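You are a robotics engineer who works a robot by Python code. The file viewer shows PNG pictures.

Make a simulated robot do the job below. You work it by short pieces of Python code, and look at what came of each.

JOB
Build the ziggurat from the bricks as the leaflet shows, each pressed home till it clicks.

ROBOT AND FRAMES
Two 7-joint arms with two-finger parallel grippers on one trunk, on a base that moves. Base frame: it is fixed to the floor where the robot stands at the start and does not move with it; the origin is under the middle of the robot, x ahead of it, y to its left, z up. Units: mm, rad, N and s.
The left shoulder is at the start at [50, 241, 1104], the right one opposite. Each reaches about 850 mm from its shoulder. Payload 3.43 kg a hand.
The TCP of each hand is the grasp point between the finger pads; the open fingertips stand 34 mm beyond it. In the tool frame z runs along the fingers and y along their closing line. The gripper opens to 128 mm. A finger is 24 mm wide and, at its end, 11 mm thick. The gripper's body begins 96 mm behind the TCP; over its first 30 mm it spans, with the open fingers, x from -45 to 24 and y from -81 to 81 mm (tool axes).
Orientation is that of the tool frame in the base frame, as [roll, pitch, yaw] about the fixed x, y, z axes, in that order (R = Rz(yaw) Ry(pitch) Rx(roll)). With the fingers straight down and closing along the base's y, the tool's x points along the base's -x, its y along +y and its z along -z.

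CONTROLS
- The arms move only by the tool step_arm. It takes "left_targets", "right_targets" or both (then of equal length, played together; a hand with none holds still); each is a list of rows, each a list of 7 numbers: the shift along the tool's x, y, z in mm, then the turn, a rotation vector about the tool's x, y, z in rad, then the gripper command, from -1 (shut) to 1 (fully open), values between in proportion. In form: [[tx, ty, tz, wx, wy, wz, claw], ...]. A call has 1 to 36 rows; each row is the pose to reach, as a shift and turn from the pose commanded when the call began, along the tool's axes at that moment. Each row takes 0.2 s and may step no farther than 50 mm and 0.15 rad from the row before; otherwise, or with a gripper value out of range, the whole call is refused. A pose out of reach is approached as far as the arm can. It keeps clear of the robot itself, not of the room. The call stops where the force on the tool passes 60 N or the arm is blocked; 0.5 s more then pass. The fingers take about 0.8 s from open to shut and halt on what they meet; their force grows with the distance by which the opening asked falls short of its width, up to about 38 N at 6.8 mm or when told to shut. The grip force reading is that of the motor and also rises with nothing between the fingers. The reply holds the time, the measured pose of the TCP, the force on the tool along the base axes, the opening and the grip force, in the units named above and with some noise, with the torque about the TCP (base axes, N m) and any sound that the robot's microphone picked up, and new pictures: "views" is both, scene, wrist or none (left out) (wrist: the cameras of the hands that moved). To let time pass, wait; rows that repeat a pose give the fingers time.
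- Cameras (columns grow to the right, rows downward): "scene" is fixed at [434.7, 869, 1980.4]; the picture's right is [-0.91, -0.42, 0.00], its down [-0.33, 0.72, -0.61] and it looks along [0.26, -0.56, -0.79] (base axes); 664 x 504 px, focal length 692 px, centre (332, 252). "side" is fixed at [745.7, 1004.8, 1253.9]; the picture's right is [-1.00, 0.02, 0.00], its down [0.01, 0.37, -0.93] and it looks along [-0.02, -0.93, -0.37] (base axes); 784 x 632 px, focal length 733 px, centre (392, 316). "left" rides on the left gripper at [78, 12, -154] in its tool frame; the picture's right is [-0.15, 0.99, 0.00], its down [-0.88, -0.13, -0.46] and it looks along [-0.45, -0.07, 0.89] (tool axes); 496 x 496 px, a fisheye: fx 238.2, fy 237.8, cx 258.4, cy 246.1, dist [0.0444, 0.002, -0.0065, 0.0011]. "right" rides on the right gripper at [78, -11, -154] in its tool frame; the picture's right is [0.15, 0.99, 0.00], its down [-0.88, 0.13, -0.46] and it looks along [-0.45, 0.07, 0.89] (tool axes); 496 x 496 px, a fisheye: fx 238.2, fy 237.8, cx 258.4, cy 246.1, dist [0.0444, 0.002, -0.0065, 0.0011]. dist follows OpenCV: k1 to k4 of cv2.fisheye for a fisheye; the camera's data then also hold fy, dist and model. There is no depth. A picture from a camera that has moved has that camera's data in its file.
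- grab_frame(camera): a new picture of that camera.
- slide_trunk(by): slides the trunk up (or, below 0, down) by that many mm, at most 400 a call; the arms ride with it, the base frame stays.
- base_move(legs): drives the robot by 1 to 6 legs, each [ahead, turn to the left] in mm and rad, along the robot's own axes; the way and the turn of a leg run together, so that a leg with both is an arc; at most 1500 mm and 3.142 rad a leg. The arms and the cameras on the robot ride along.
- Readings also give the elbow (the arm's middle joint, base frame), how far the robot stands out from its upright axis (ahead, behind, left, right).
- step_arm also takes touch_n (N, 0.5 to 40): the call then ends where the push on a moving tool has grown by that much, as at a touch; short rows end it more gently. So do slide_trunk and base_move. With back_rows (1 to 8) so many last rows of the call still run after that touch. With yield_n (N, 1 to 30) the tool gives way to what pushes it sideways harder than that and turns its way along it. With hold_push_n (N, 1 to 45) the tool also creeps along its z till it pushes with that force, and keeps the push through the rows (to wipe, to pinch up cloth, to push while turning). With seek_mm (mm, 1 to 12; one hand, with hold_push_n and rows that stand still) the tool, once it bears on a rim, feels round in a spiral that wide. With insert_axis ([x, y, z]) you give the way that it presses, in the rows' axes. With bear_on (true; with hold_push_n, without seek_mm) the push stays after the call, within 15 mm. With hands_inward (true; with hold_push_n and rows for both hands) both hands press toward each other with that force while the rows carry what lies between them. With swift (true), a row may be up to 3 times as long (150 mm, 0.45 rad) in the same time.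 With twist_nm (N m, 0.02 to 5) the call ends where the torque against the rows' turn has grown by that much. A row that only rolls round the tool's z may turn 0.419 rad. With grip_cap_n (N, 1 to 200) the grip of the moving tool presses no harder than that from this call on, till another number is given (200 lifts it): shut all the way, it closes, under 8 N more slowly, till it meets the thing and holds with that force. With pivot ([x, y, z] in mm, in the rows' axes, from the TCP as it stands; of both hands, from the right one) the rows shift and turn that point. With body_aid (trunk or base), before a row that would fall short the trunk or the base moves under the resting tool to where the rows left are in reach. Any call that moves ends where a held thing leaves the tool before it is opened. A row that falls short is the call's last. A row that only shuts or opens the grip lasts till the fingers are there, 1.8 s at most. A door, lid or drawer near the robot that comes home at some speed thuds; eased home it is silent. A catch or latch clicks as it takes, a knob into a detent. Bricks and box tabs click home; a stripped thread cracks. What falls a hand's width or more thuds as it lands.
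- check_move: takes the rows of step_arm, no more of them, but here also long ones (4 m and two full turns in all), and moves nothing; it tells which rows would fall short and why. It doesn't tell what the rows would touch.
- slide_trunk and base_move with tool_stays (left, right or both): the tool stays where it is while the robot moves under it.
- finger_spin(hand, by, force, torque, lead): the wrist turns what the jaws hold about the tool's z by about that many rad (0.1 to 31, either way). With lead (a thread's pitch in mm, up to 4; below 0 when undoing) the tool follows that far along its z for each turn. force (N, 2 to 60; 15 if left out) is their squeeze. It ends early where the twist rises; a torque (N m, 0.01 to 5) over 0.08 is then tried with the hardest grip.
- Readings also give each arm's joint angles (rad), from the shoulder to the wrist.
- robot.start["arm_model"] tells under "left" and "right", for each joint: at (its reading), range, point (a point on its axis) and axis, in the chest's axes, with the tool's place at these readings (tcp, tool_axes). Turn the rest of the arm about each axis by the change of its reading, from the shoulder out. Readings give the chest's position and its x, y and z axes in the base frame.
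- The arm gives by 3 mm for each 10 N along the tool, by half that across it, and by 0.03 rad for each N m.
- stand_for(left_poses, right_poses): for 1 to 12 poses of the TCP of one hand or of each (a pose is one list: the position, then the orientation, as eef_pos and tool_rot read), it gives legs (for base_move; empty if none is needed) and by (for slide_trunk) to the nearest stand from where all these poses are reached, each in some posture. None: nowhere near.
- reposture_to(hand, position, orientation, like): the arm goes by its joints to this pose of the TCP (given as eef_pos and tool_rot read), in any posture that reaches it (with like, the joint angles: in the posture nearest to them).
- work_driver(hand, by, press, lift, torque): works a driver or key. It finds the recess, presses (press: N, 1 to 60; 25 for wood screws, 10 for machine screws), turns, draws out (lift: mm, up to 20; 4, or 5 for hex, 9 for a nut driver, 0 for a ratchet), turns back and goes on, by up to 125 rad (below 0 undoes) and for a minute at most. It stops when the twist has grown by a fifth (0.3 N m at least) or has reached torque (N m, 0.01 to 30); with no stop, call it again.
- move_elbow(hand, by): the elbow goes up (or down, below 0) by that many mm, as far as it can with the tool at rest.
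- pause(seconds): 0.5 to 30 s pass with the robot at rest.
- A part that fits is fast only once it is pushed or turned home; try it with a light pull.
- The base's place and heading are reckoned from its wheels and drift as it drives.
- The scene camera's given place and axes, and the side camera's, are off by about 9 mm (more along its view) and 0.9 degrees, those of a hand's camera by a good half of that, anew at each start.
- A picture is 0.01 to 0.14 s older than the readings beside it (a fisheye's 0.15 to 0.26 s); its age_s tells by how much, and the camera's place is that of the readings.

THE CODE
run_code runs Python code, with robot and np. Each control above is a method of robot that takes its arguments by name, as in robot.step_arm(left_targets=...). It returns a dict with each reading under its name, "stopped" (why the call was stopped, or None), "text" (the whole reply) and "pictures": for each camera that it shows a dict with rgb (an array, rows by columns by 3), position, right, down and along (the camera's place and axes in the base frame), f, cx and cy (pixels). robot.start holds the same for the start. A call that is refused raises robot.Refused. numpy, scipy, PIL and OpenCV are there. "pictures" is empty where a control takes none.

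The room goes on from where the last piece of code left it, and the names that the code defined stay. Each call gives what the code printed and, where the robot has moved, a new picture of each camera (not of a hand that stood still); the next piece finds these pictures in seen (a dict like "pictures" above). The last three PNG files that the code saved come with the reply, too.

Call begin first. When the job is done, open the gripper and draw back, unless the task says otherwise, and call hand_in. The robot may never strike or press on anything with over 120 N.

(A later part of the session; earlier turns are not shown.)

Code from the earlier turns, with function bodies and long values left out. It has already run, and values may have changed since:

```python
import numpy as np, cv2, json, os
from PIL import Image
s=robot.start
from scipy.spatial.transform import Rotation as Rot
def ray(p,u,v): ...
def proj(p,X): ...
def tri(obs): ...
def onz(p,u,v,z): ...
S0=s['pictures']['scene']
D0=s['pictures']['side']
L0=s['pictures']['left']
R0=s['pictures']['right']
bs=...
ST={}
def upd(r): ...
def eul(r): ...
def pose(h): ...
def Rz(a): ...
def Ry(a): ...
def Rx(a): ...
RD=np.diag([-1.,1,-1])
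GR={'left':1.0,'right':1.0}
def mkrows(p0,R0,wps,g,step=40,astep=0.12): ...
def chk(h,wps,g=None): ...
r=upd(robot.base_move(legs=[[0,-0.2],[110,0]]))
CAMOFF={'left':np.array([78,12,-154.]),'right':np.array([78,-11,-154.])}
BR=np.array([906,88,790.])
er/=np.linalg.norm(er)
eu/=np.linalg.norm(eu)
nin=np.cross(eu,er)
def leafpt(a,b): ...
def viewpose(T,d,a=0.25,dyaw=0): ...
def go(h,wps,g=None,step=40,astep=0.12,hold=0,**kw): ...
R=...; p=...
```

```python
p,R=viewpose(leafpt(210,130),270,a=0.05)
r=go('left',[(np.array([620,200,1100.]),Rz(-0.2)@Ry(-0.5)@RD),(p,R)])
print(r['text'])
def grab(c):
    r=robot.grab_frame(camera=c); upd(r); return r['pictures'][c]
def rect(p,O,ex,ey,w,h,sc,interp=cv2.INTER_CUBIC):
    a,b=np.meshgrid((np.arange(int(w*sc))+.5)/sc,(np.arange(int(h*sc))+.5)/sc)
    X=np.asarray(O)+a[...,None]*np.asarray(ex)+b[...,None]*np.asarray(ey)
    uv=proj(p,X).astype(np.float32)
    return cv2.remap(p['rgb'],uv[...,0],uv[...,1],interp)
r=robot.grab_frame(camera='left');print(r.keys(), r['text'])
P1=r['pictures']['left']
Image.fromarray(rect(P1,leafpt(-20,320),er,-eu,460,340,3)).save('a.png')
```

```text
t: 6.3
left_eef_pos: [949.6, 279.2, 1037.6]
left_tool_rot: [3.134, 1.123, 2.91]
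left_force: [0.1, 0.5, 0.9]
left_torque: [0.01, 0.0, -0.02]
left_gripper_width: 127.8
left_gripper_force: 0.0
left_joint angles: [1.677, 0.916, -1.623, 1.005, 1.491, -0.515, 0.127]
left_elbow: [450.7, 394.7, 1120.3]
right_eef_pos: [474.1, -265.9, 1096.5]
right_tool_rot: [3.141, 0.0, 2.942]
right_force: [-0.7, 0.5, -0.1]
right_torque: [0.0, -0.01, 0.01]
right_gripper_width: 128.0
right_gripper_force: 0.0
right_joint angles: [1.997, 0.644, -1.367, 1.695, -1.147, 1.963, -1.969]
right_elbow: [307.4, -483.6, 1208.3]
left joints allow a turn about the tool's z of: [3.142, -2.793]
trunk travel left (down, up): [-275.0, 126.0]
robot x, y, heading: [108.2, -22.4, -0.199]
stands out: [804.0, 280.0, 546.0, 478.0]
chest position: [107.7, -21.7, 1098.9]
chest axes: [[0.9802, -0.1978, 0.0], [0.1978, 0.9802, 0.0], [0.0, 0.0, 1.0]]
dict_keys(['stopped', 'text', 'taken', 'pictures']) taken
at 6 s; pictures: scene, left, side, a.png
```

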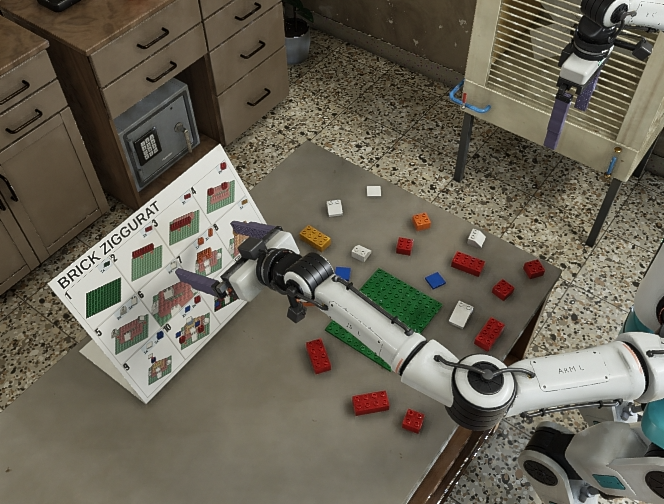

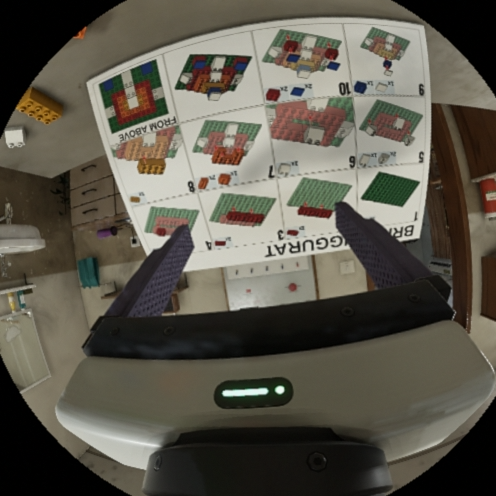

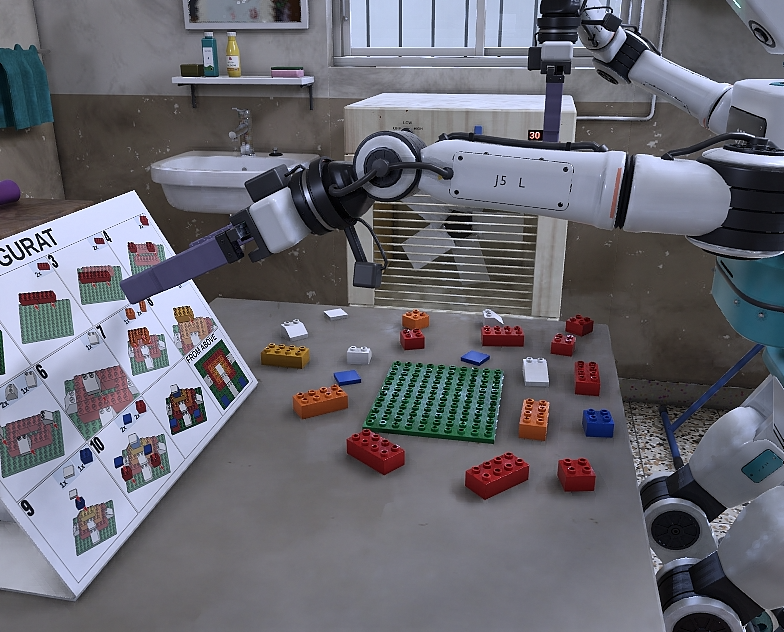

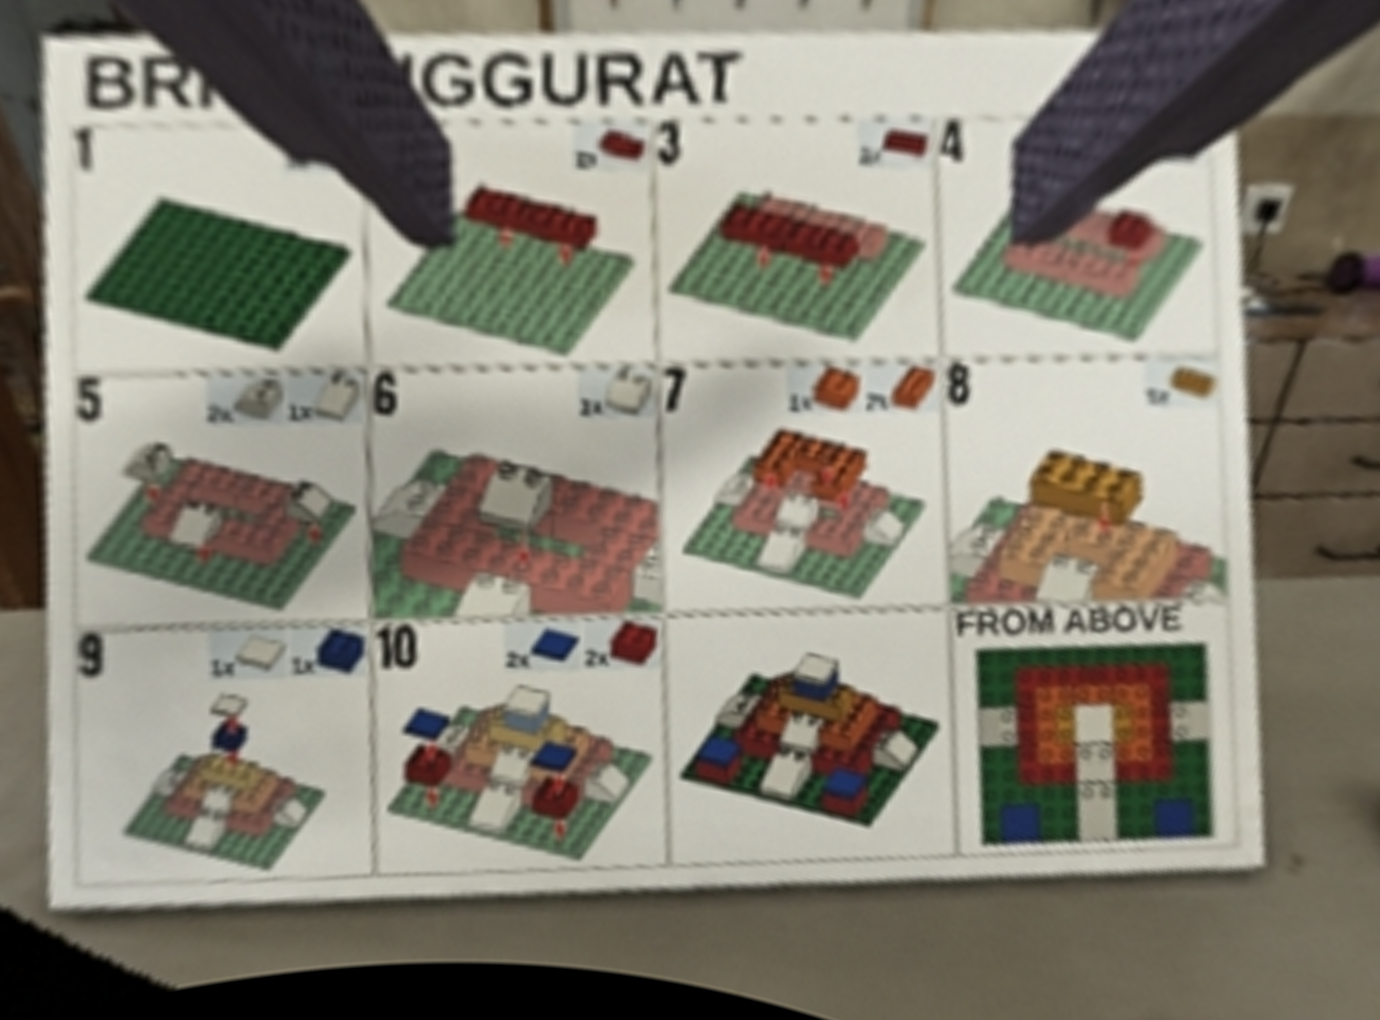

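```python
from scipy.optimize import least_squares
def backpt(u,v): return leafpt(-20,320)+er*u/3-eu*v/3
uv=[proj(P1,backpt(*q)) for q in [(42,33),(50,908),(1265,868)]]
uv.append(proj(P1,backpt(1237,130)))
print(uv)
obs=[[(P1,*uv[0]),(S0,49,282)],[(P1,*uv[1]),(S0,146.5,403.5),(D0,76,600)],[(P1,*uv[2]),(S0,288,261),(D0,258,382)]]
for o in obs: print(tri(o))
p,R=viewpose(leafpt(320,110),250,a=0.1)
r=go('left',[(p,R)],views='wrist'); P2=grab('left')
Image.fromarray(rect(P2,leafpt(-20,320),er,-eu,460,340,3)).save('a.png')
```

```text
[array([419.12, 238.5 ]), array([423.34,  25.26]), array([85.46, 81.43]), array([146.64, 256.16])]
(array([1130.  ,  464.  , 1058.46]), [2.1, 2.1])
(array([1000.85,  499.49,  798.21]), [12.0, 16.7, 7.9])
(array([909.66, 101.15, 807.65]), [17.6, 17.7, 5.5])
at 8 s; pictures: scene, left, side, a.png
```

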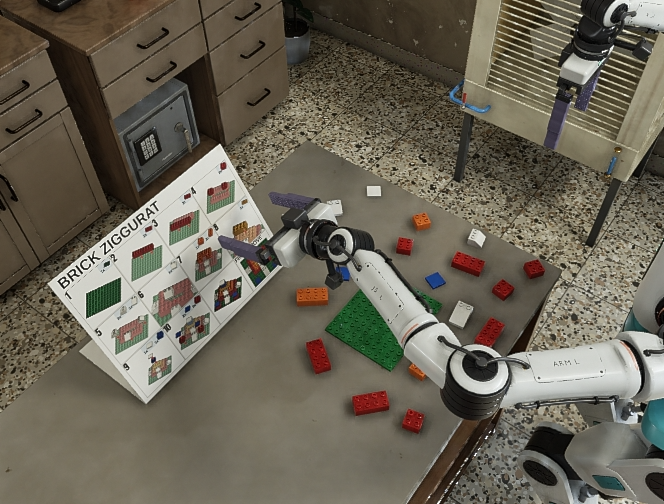

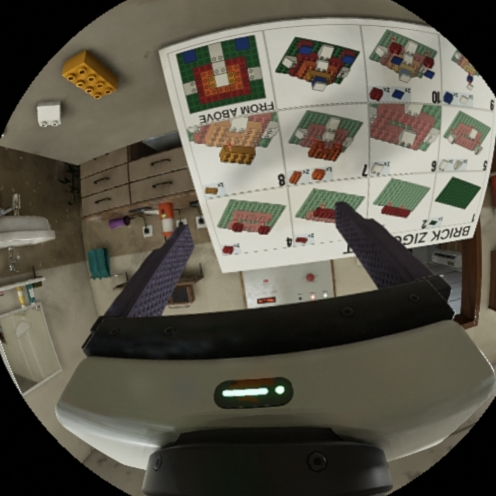

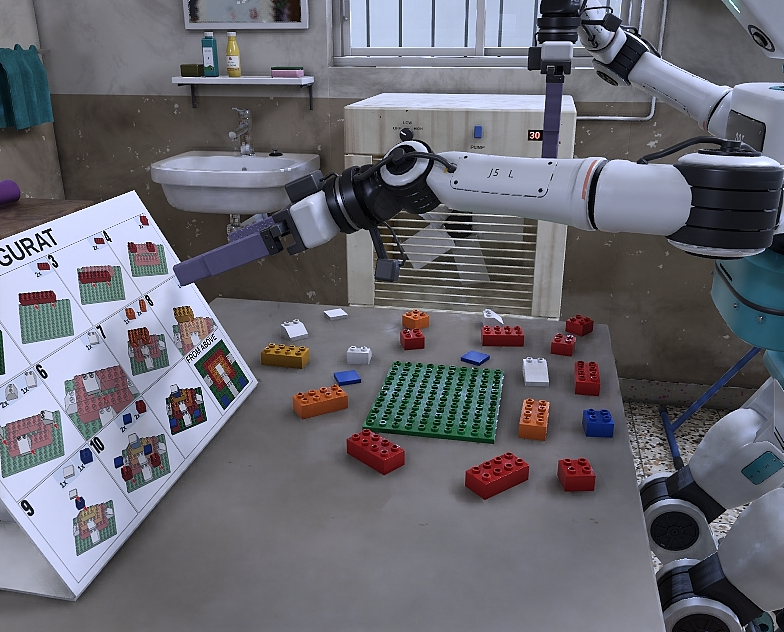

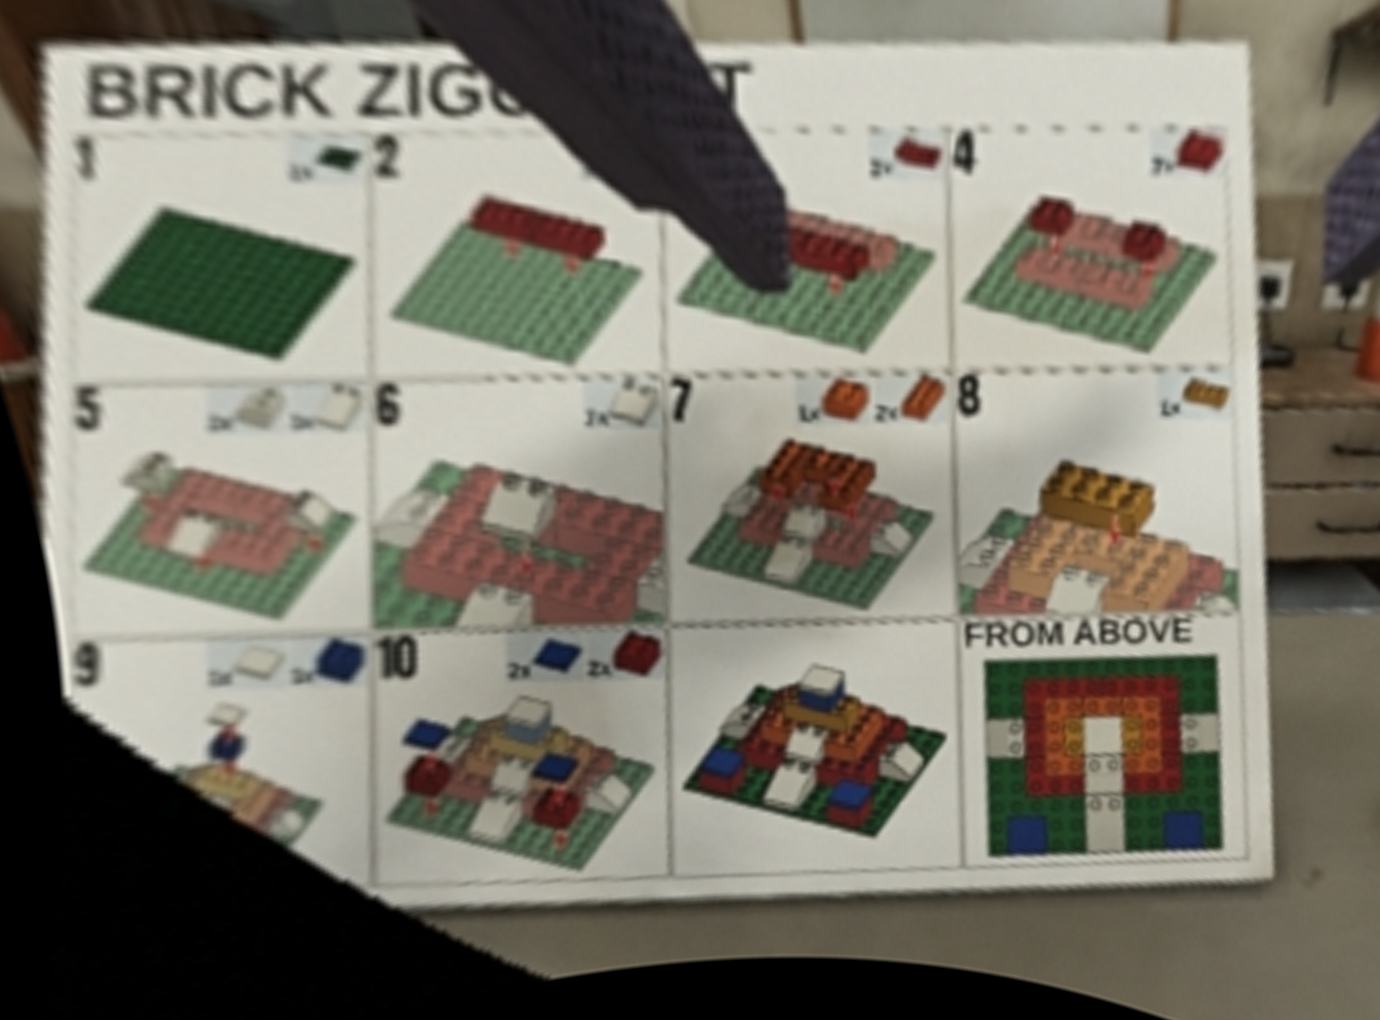

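```python
LV={}
def leafview(a,b,d=200,al=0.15,dyaw=0):
    p,R=viewpose(leafpt(a,b),d,a=al,dyaw=dyaw)
    tips=[p+R@np.array([sx,sy,34]) for sx in(-12,12) for sy in(-75,75)]
    cl=min((BR-t)@nin for t in tips)
    assert cl>18,cl
    r=go('left',[(p,R)],hold=1)
    P=grab('left'); LV[(a,b)]=P
    print(a,b,'clear',round(cl),ST['left_eef_pos'],p,ST['left_force'])
    return P
def showleaf(P,a0,b1,w,h,name,sc=7):
    im=rect(P,leafpt(a0,b1),er,-eu,w,h,sc,cv2.INTER_LANCZOS4)
    Image.fromarray(im).save(name)
P=leafview(320,80); showleaf(P,195,125,220,105,'a.png')
P=leafview(300,150); showleaf(P,195,205,220,105,'b.png')
P=leafview(290,225); showleaf(P,195,285,220,105,'c.png')
```

```text
320 80 clear 24 [960.4, 166.0, 975.9] [959.63 165.81 976.75] [0.7, -0.6, 0.5]
300 150 clear 24 [997.1, 179.3, 1039.9] [ 996.96  177.62 1038.14] [0.6, -0.4, 1.0]
290 225 clear 24 [1025.4, 178.6, 1089.7] [1034.34  179.14 1103.9 ] [-0.1, -0.6, -0.2]
at 11 s; pictures: scene, left, side, a.png, b.png, c.png
```

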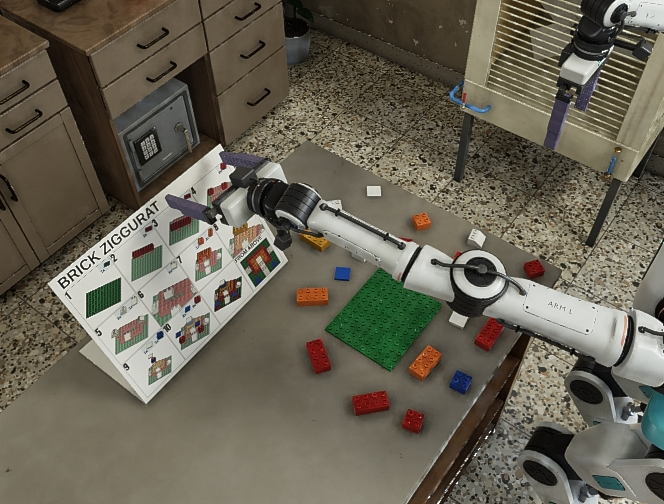

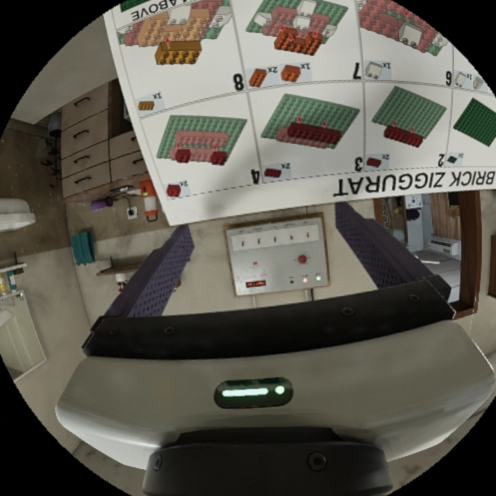

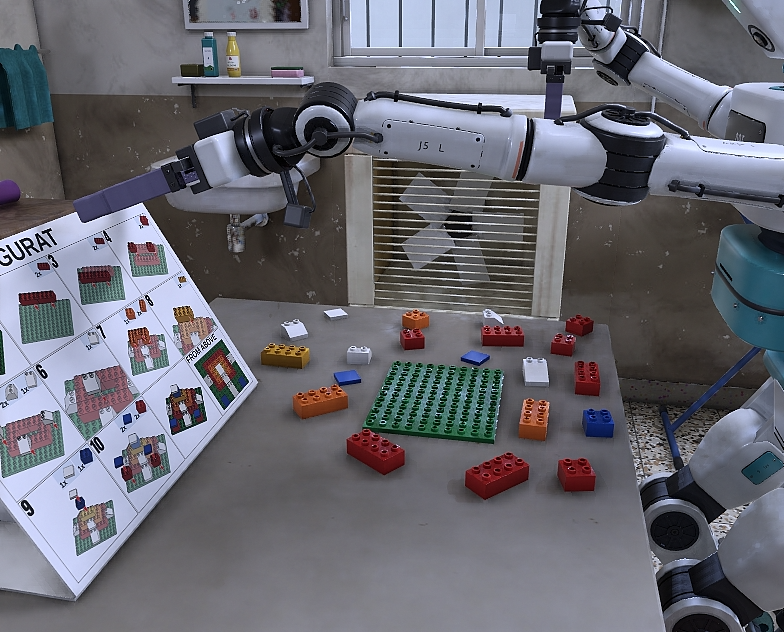

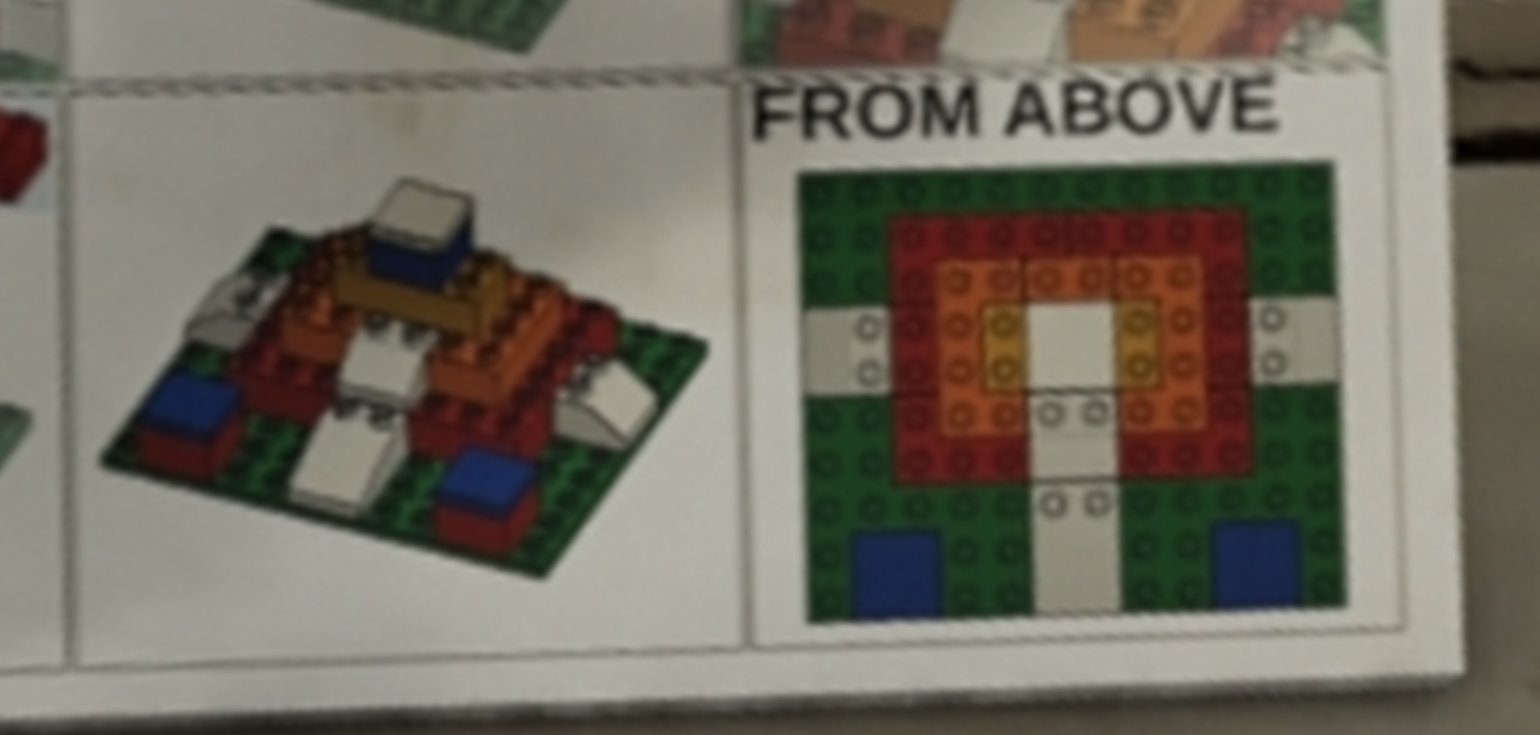

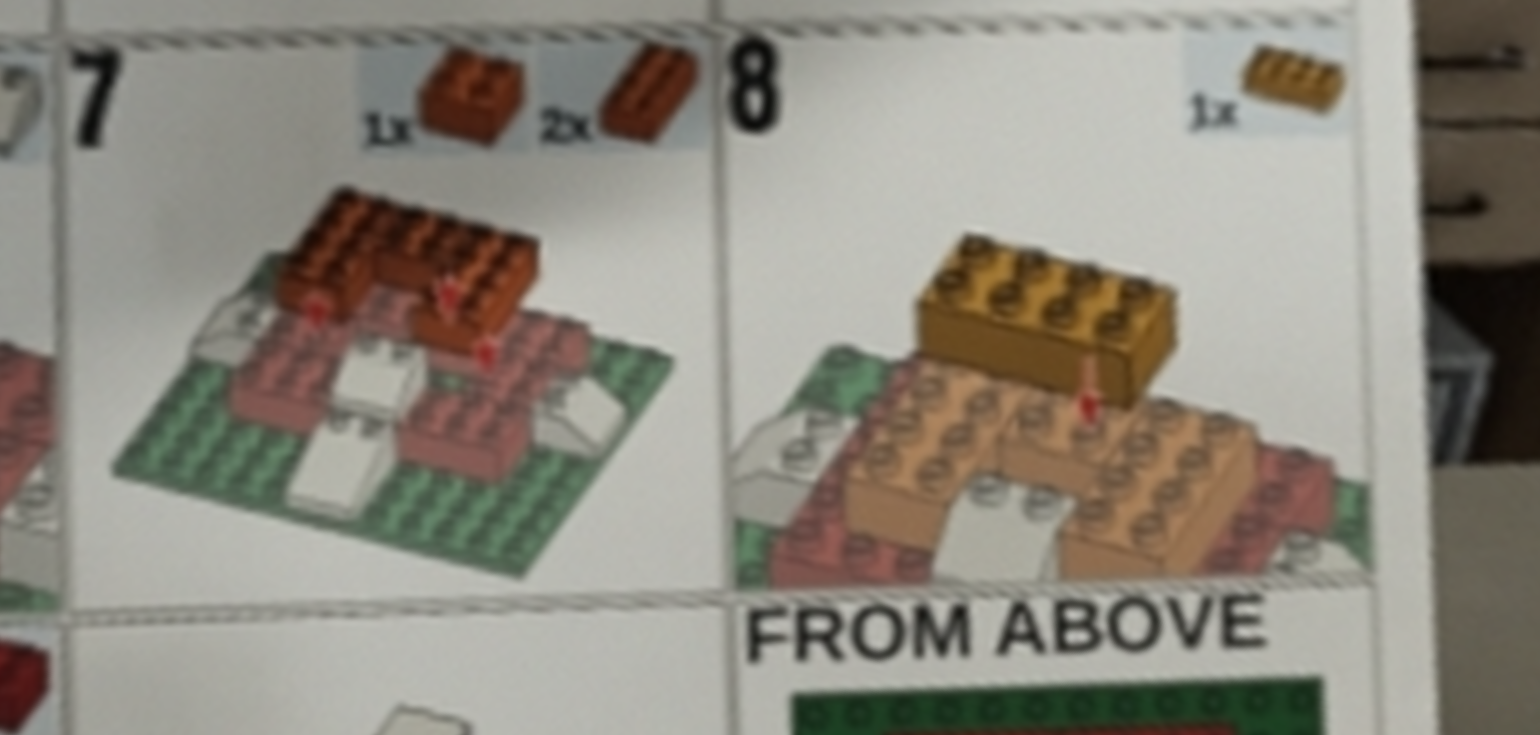

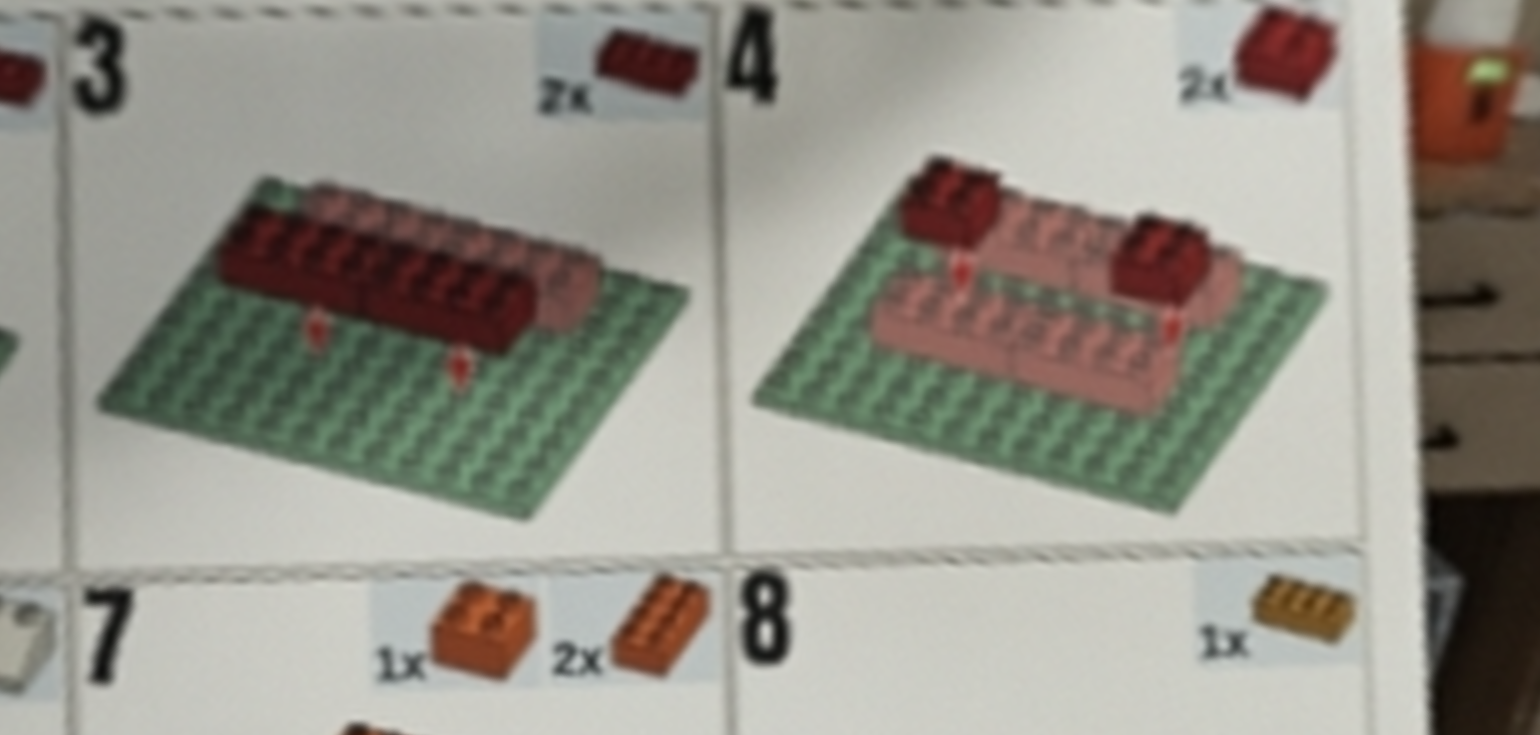

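```python
P=leafview(215,185,d=215,al=0.1); showleaf(P,0,280,220,105,'c.png')
P=leafview(170,135,d=215,al=0.1); showleaf(P,0,200,220,105,'b.png')
P=leafview(140,75,d=210,al=0.1); showleaf(P,0,118,220,105,'a.png')
```

```text
215 185 clear 35 [1023.9, 204.4, 1081.7] [1020.69  259.36 1067.45] [-0.5, 0.2, 0.1]
170 135 clear 35 [1007.3, 307.1, 1023.7] [1007.55  308.65 1023.6 ] [-0.2, -0.2, 0.3]
140 75 clear 30 [990.7, 345.9, 969.4] [990.57 343.44 968.58] [0.0, -0.2, -0.4]
at 15 s; pictures: scene, left, side, c.png, b.png, a.png
```

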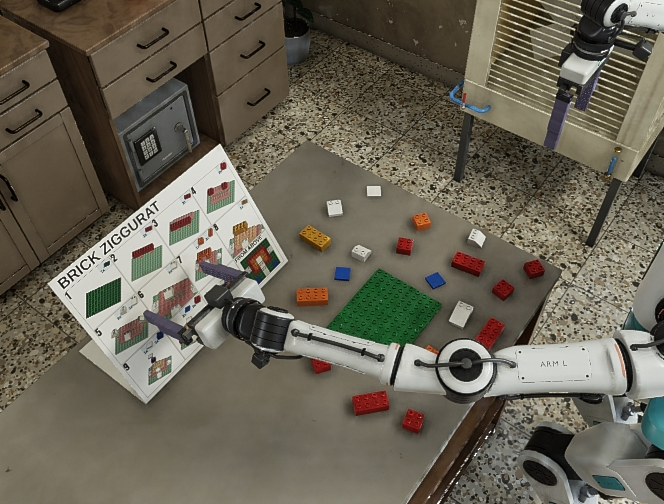

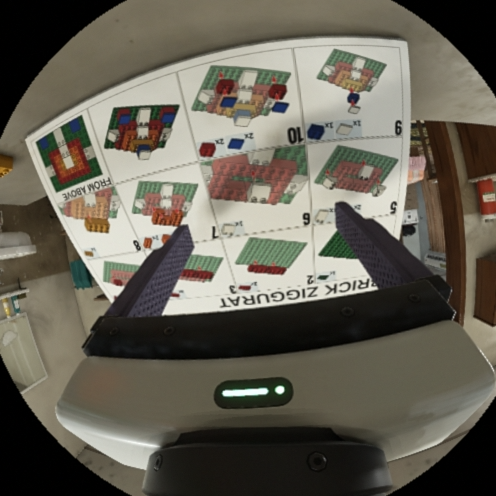

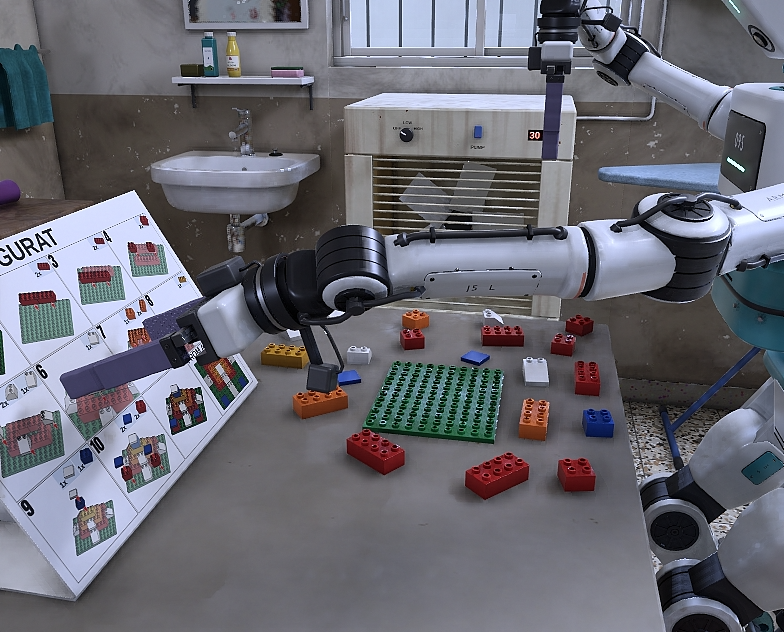

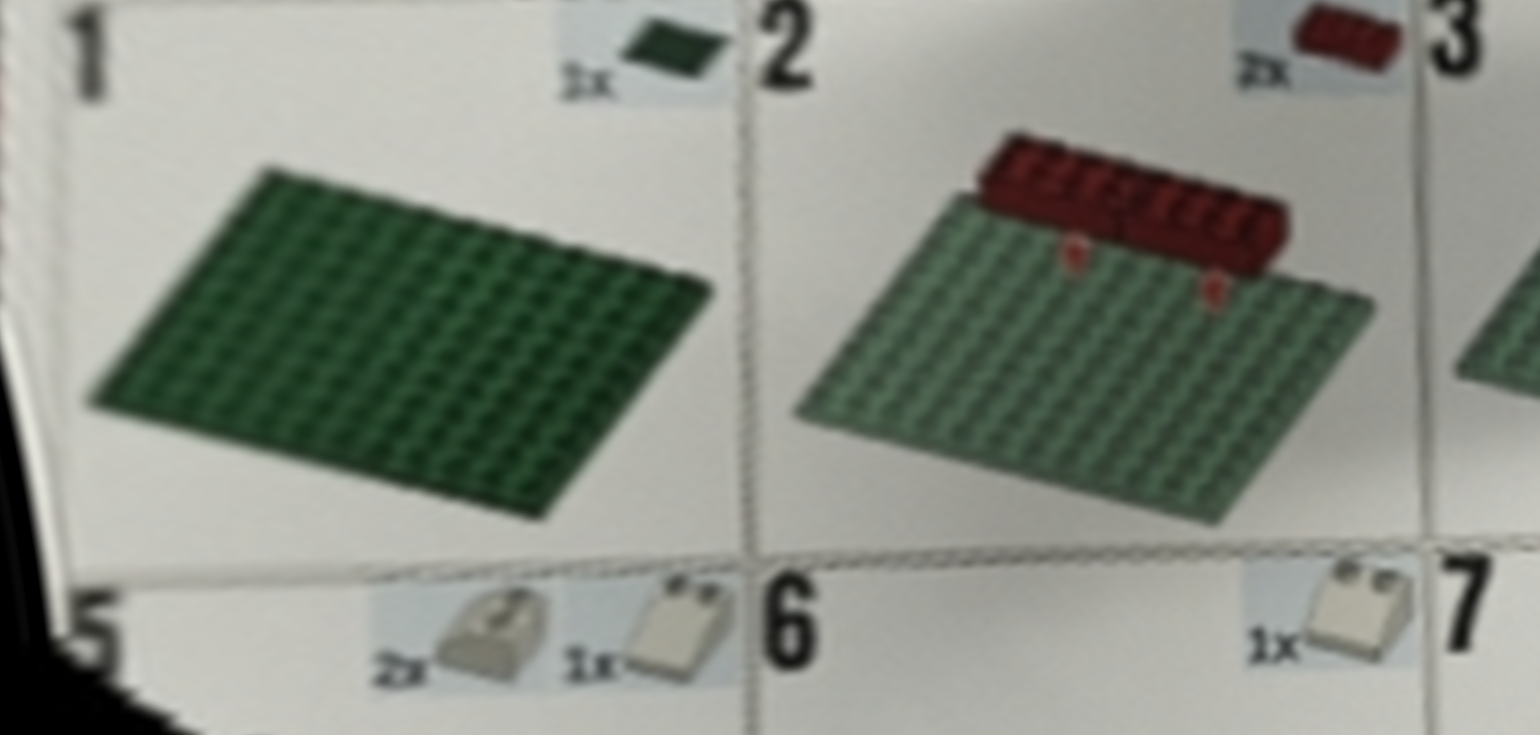

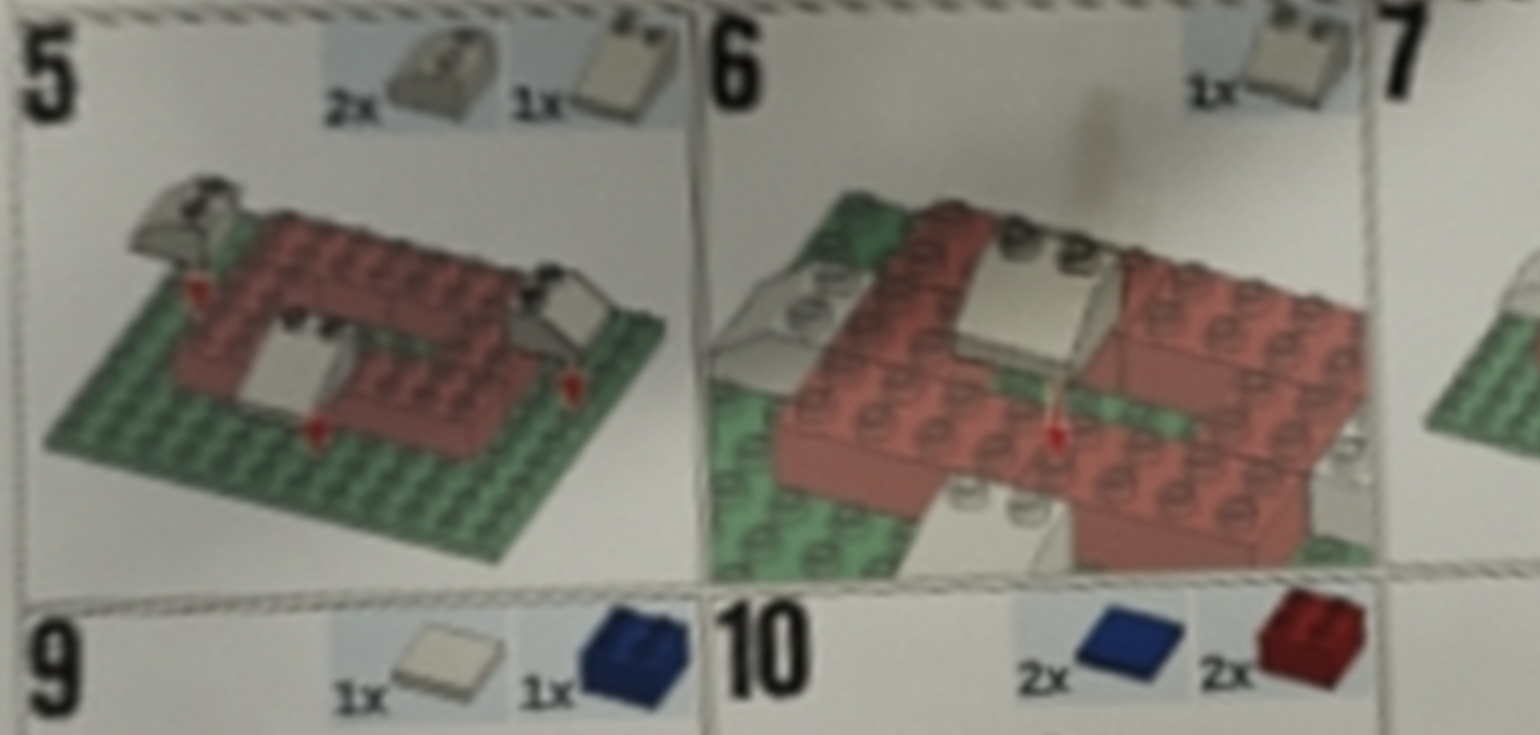

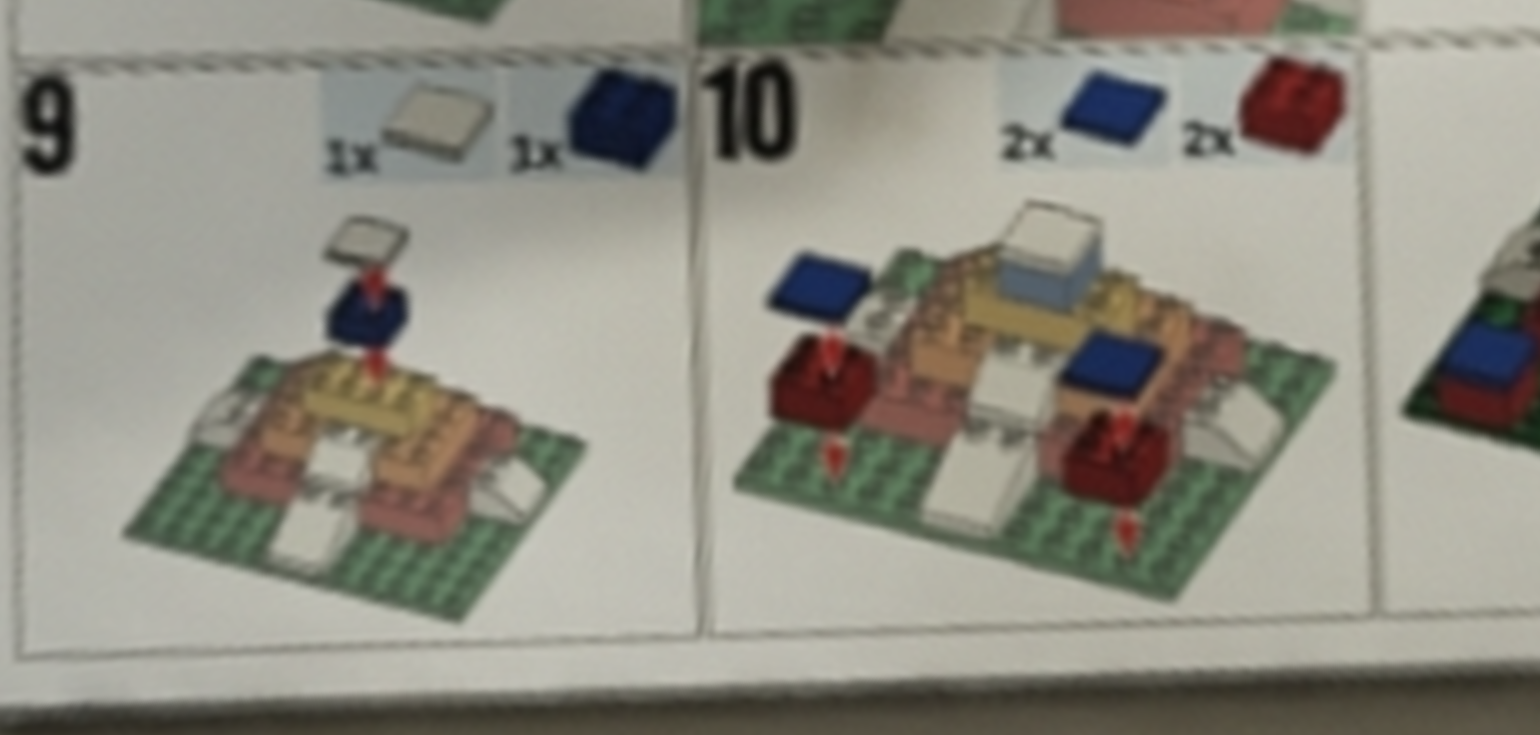

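```python
p0,R0_=pose('left')
def Rdown(yaw): return Rz(yaw)@RD
r=go('left',[(p0-nin*120,R0_),(np.array([740,200,1010.]),Rz(-0.22)@Ry(-0.5)@RD),(np.array([700,130,930.]),Rdown(-0.22))],hold=2)
print(r['text'])
P=grab('left')
Image.fromarray(P['rgb']).resize((1240,1240),Image.LANCZOS).save('a.png')
```

```text
t: 19.1
left_eef_pos: [698.0, 131.1, 929.4]
left_tool_rot: [-3.14, -0.002, 2.922]
left_force: [0.1, -0.2, -0.2]
left_mean force: [0.15, -0.23, 0.03]
left_torque: [-0.01, -0.01, 0.01]
left_gripper_width: 127.8
left_gripper_force: 0.1
left_joint angles: [1.763, 0.702, -1.646, 1.326, 1.705, -1.655, 0.604]
left_elbow: [478.6, 336.6, 1139.9]
right_eef_pos: [474.5, -265.7, 1095.3]
right_tool_rot: [3.141, 0.0, 2.942]
right_force: [0.7, -0.3, -0.5]
right_mean force: [0.17, 0.17, 0.08]
right_torque: [0.01, -0.02, 0.0]
right_gripper_width: 128.0
right_gripper_force: 0.1
right_joint angles: [2.007, 0.635, -1.358, 1.674, -1.14, 1.981, -1.972]
right_elbow: [306.2, -478.7, 1203.4]
left joints allow a turn about the tool's z of: [3.491, -2.443]
trunk travel left (down, up): [-265.0, 136.0]
robot x, y, heading: [108.2, -22.4, -0.199]
stands out: [597.0, 280.0, 490.0, 476.0]
chest position: [107.8, -22.2, 1091.5]
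chest axes: [[0.9802, -0.1978, 0.0], [0.1978, 0.9802, 0.0], [0.0, 0.0, 1.0]]
at 19 s; pictures: scene, left, side, a.png
```

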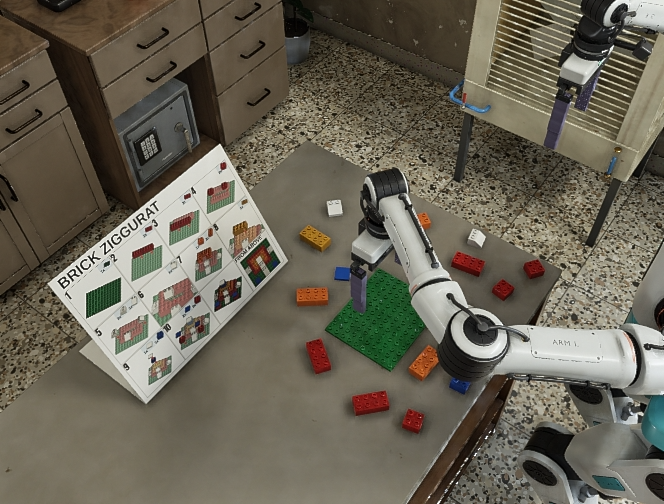

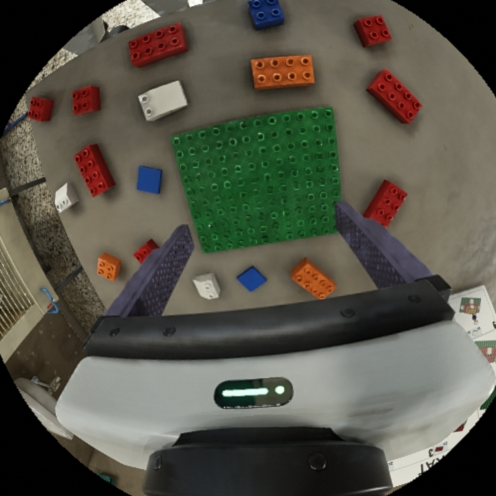

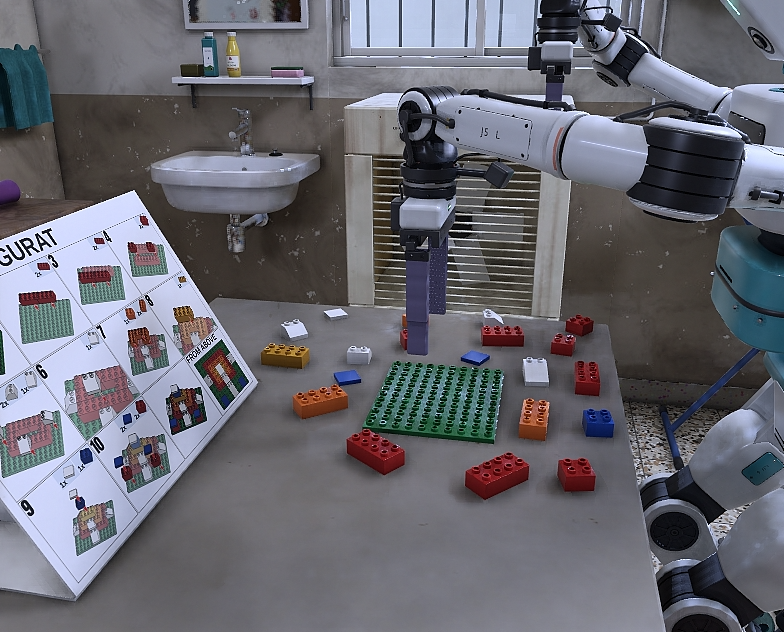

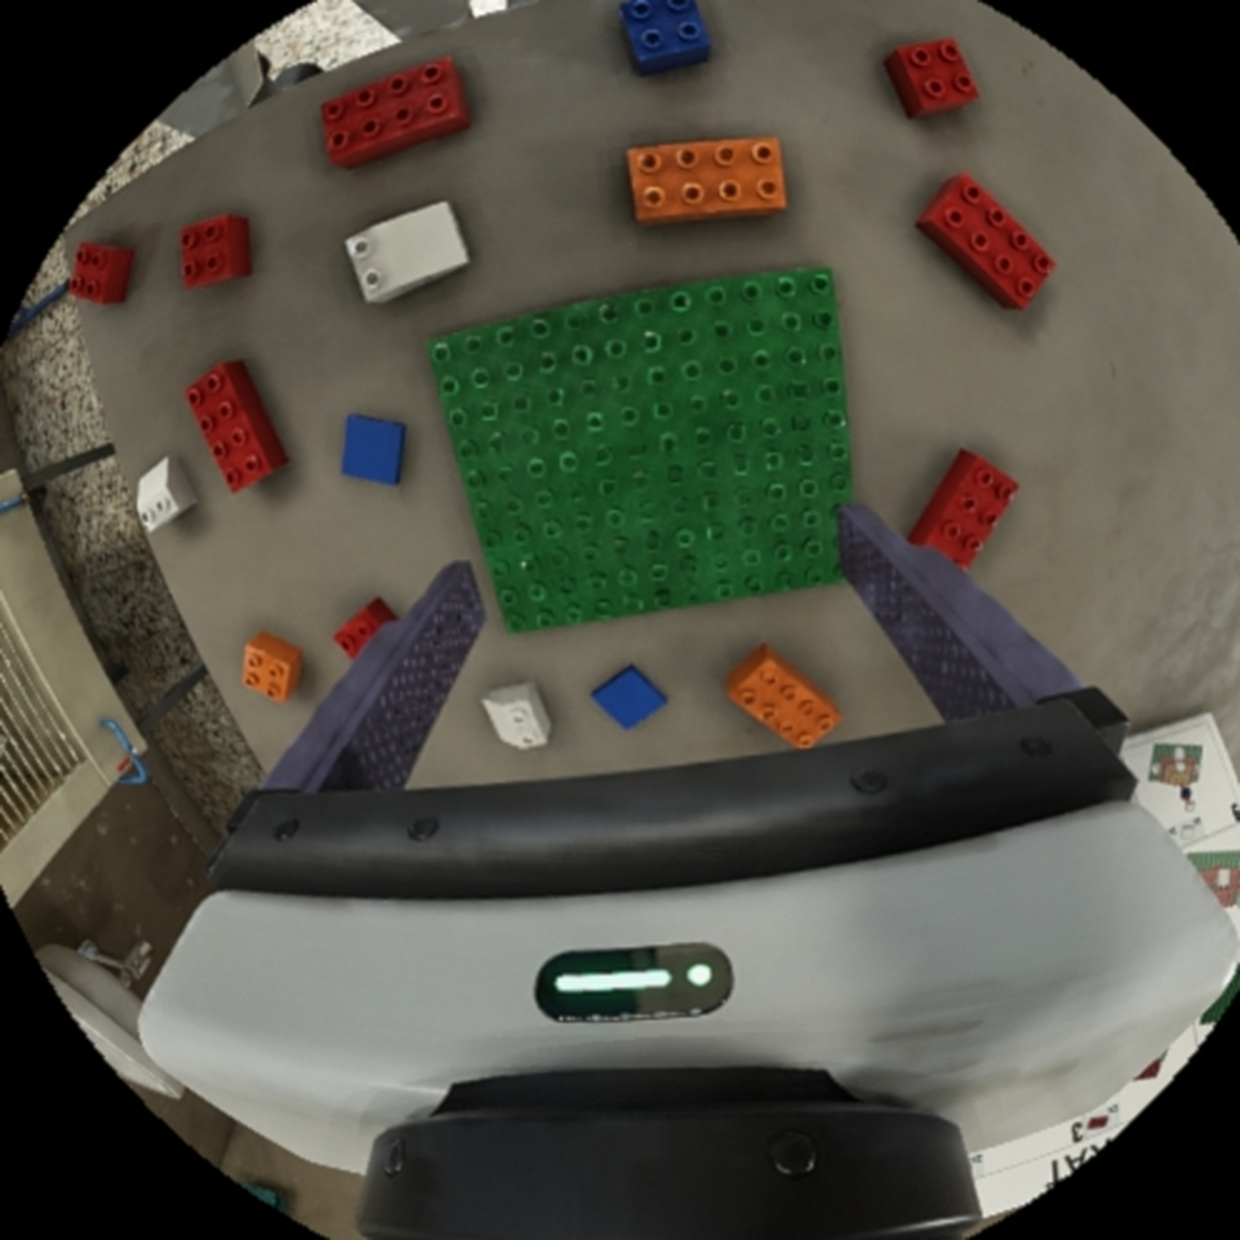

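```python
def camT(p):
    R=np.stack([p['right'],p['down'],p['along']],1); R=Rot.from_matrix(R).as_matrix()
    return np.array(p['position'],float),R
for i in range(5):
    r=upd(robot.pause(seconds=0.5)); P=grab('left'); c,Rc=camT(P); p,R=pose('left')
    print(p,ST['left_tool_rot'],c,R.T@(c-p),Rot.from_matrix(R.T@Rc).as_rotvec().round(4).tolist(),P['age_s'])
print(r['text'])
O=np.array([800,290,795.]);ex=np.array([0,-1.,0]);ey=np.array([-1.,0,0])
Image.fromarray(rect(P,O,ex,ey,300,280,4)).save('a.png')
```

```text
[698.  131.1 929.3] [-3.14, -0.004, 2.922] [ 625.4  158.8 1083.7] [  77.51   10.97 -154.11] [-0.3521, -0.4075, 1.6838] 0.203
[698.  131.1 929.4] [-3.14, -0.004, 2.922] [ 625.4  158.8 1083.8] [  77.51   10.97 -154.11] [-0.3522, -0.4075, 1.6837] 0.212
[698.  131.1 929.4] [-3.14, -0.004, 2.922] [ 625.4  158.8 1083.8] [  77.51   10.97 -154.11] [-0.3522, -0.4076, 1.6838] 0.221
[698.  131.1 929.4] [-3.14, -0.004, 2.922] [ 625.4  158.8 1083.8] [  77.51   10.97 -154.11] [-0.3521, -0.4076, 1.6838] 0.196
[698.  131.1 929.4] [-3.14, -0.004, 2.922] [ 625.4  158.7 1083.8] [  77.49   10.88 -154.11] [-0.3521, -0.4076, 1.6839] 0.205
t: 21.7
left_eef_pos: [698.0, 131.1, 929.4]
left_tool_rot: [-3.14, -0.004, 2.922]
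left_force: [-0.1, -0.1, 0.0]
left_mean force: [0.26, -0.12, 0.03]
left_torque: [-0.01, 0.01, 0.0]
left_gripper_width: 127.8
left_gripper_force: 0.1
left_joint angles: [1.763, 0.702, -1.646, 1.326, 1.705, -1.655, 0.604]
left_elbow: [478.6, 336.6, 1139.9]
right_eef_pos: [474.5, -265.7, 1095.4]
right_tool_rot: [3.141, 0.0, 2.942]
right_force: [-0.8, 0.3, 0.4]
right_mean force: [0.13, 0.08, 0.16]
right_torque: [0.01, 0.01, 0.0]
right_gripper_width: 128.0
right_gripper_force: 0.0
right_joint angles: [2.007, 0.635, -1.358, 1.674, -1.14, 1.981, -1.972]
right_elbow: [307.9, -480.3, 1204.8]
trunk travel left (down, up): [-265.0, 136.0]
robot x, y, heading: [108.2, -22.4, -0.199]
stands out: [597.0, 280.0, 490.0, 476.0]
chest position: [107.8, -22.2, 1091.5]
chest axes: [[0.9802, -0.1978, 0.0], [0.1978, 0.9802, 0.0], [0.0, 0.0, 1.0]]
at 22 s; pictures: scene, side, a.png
```

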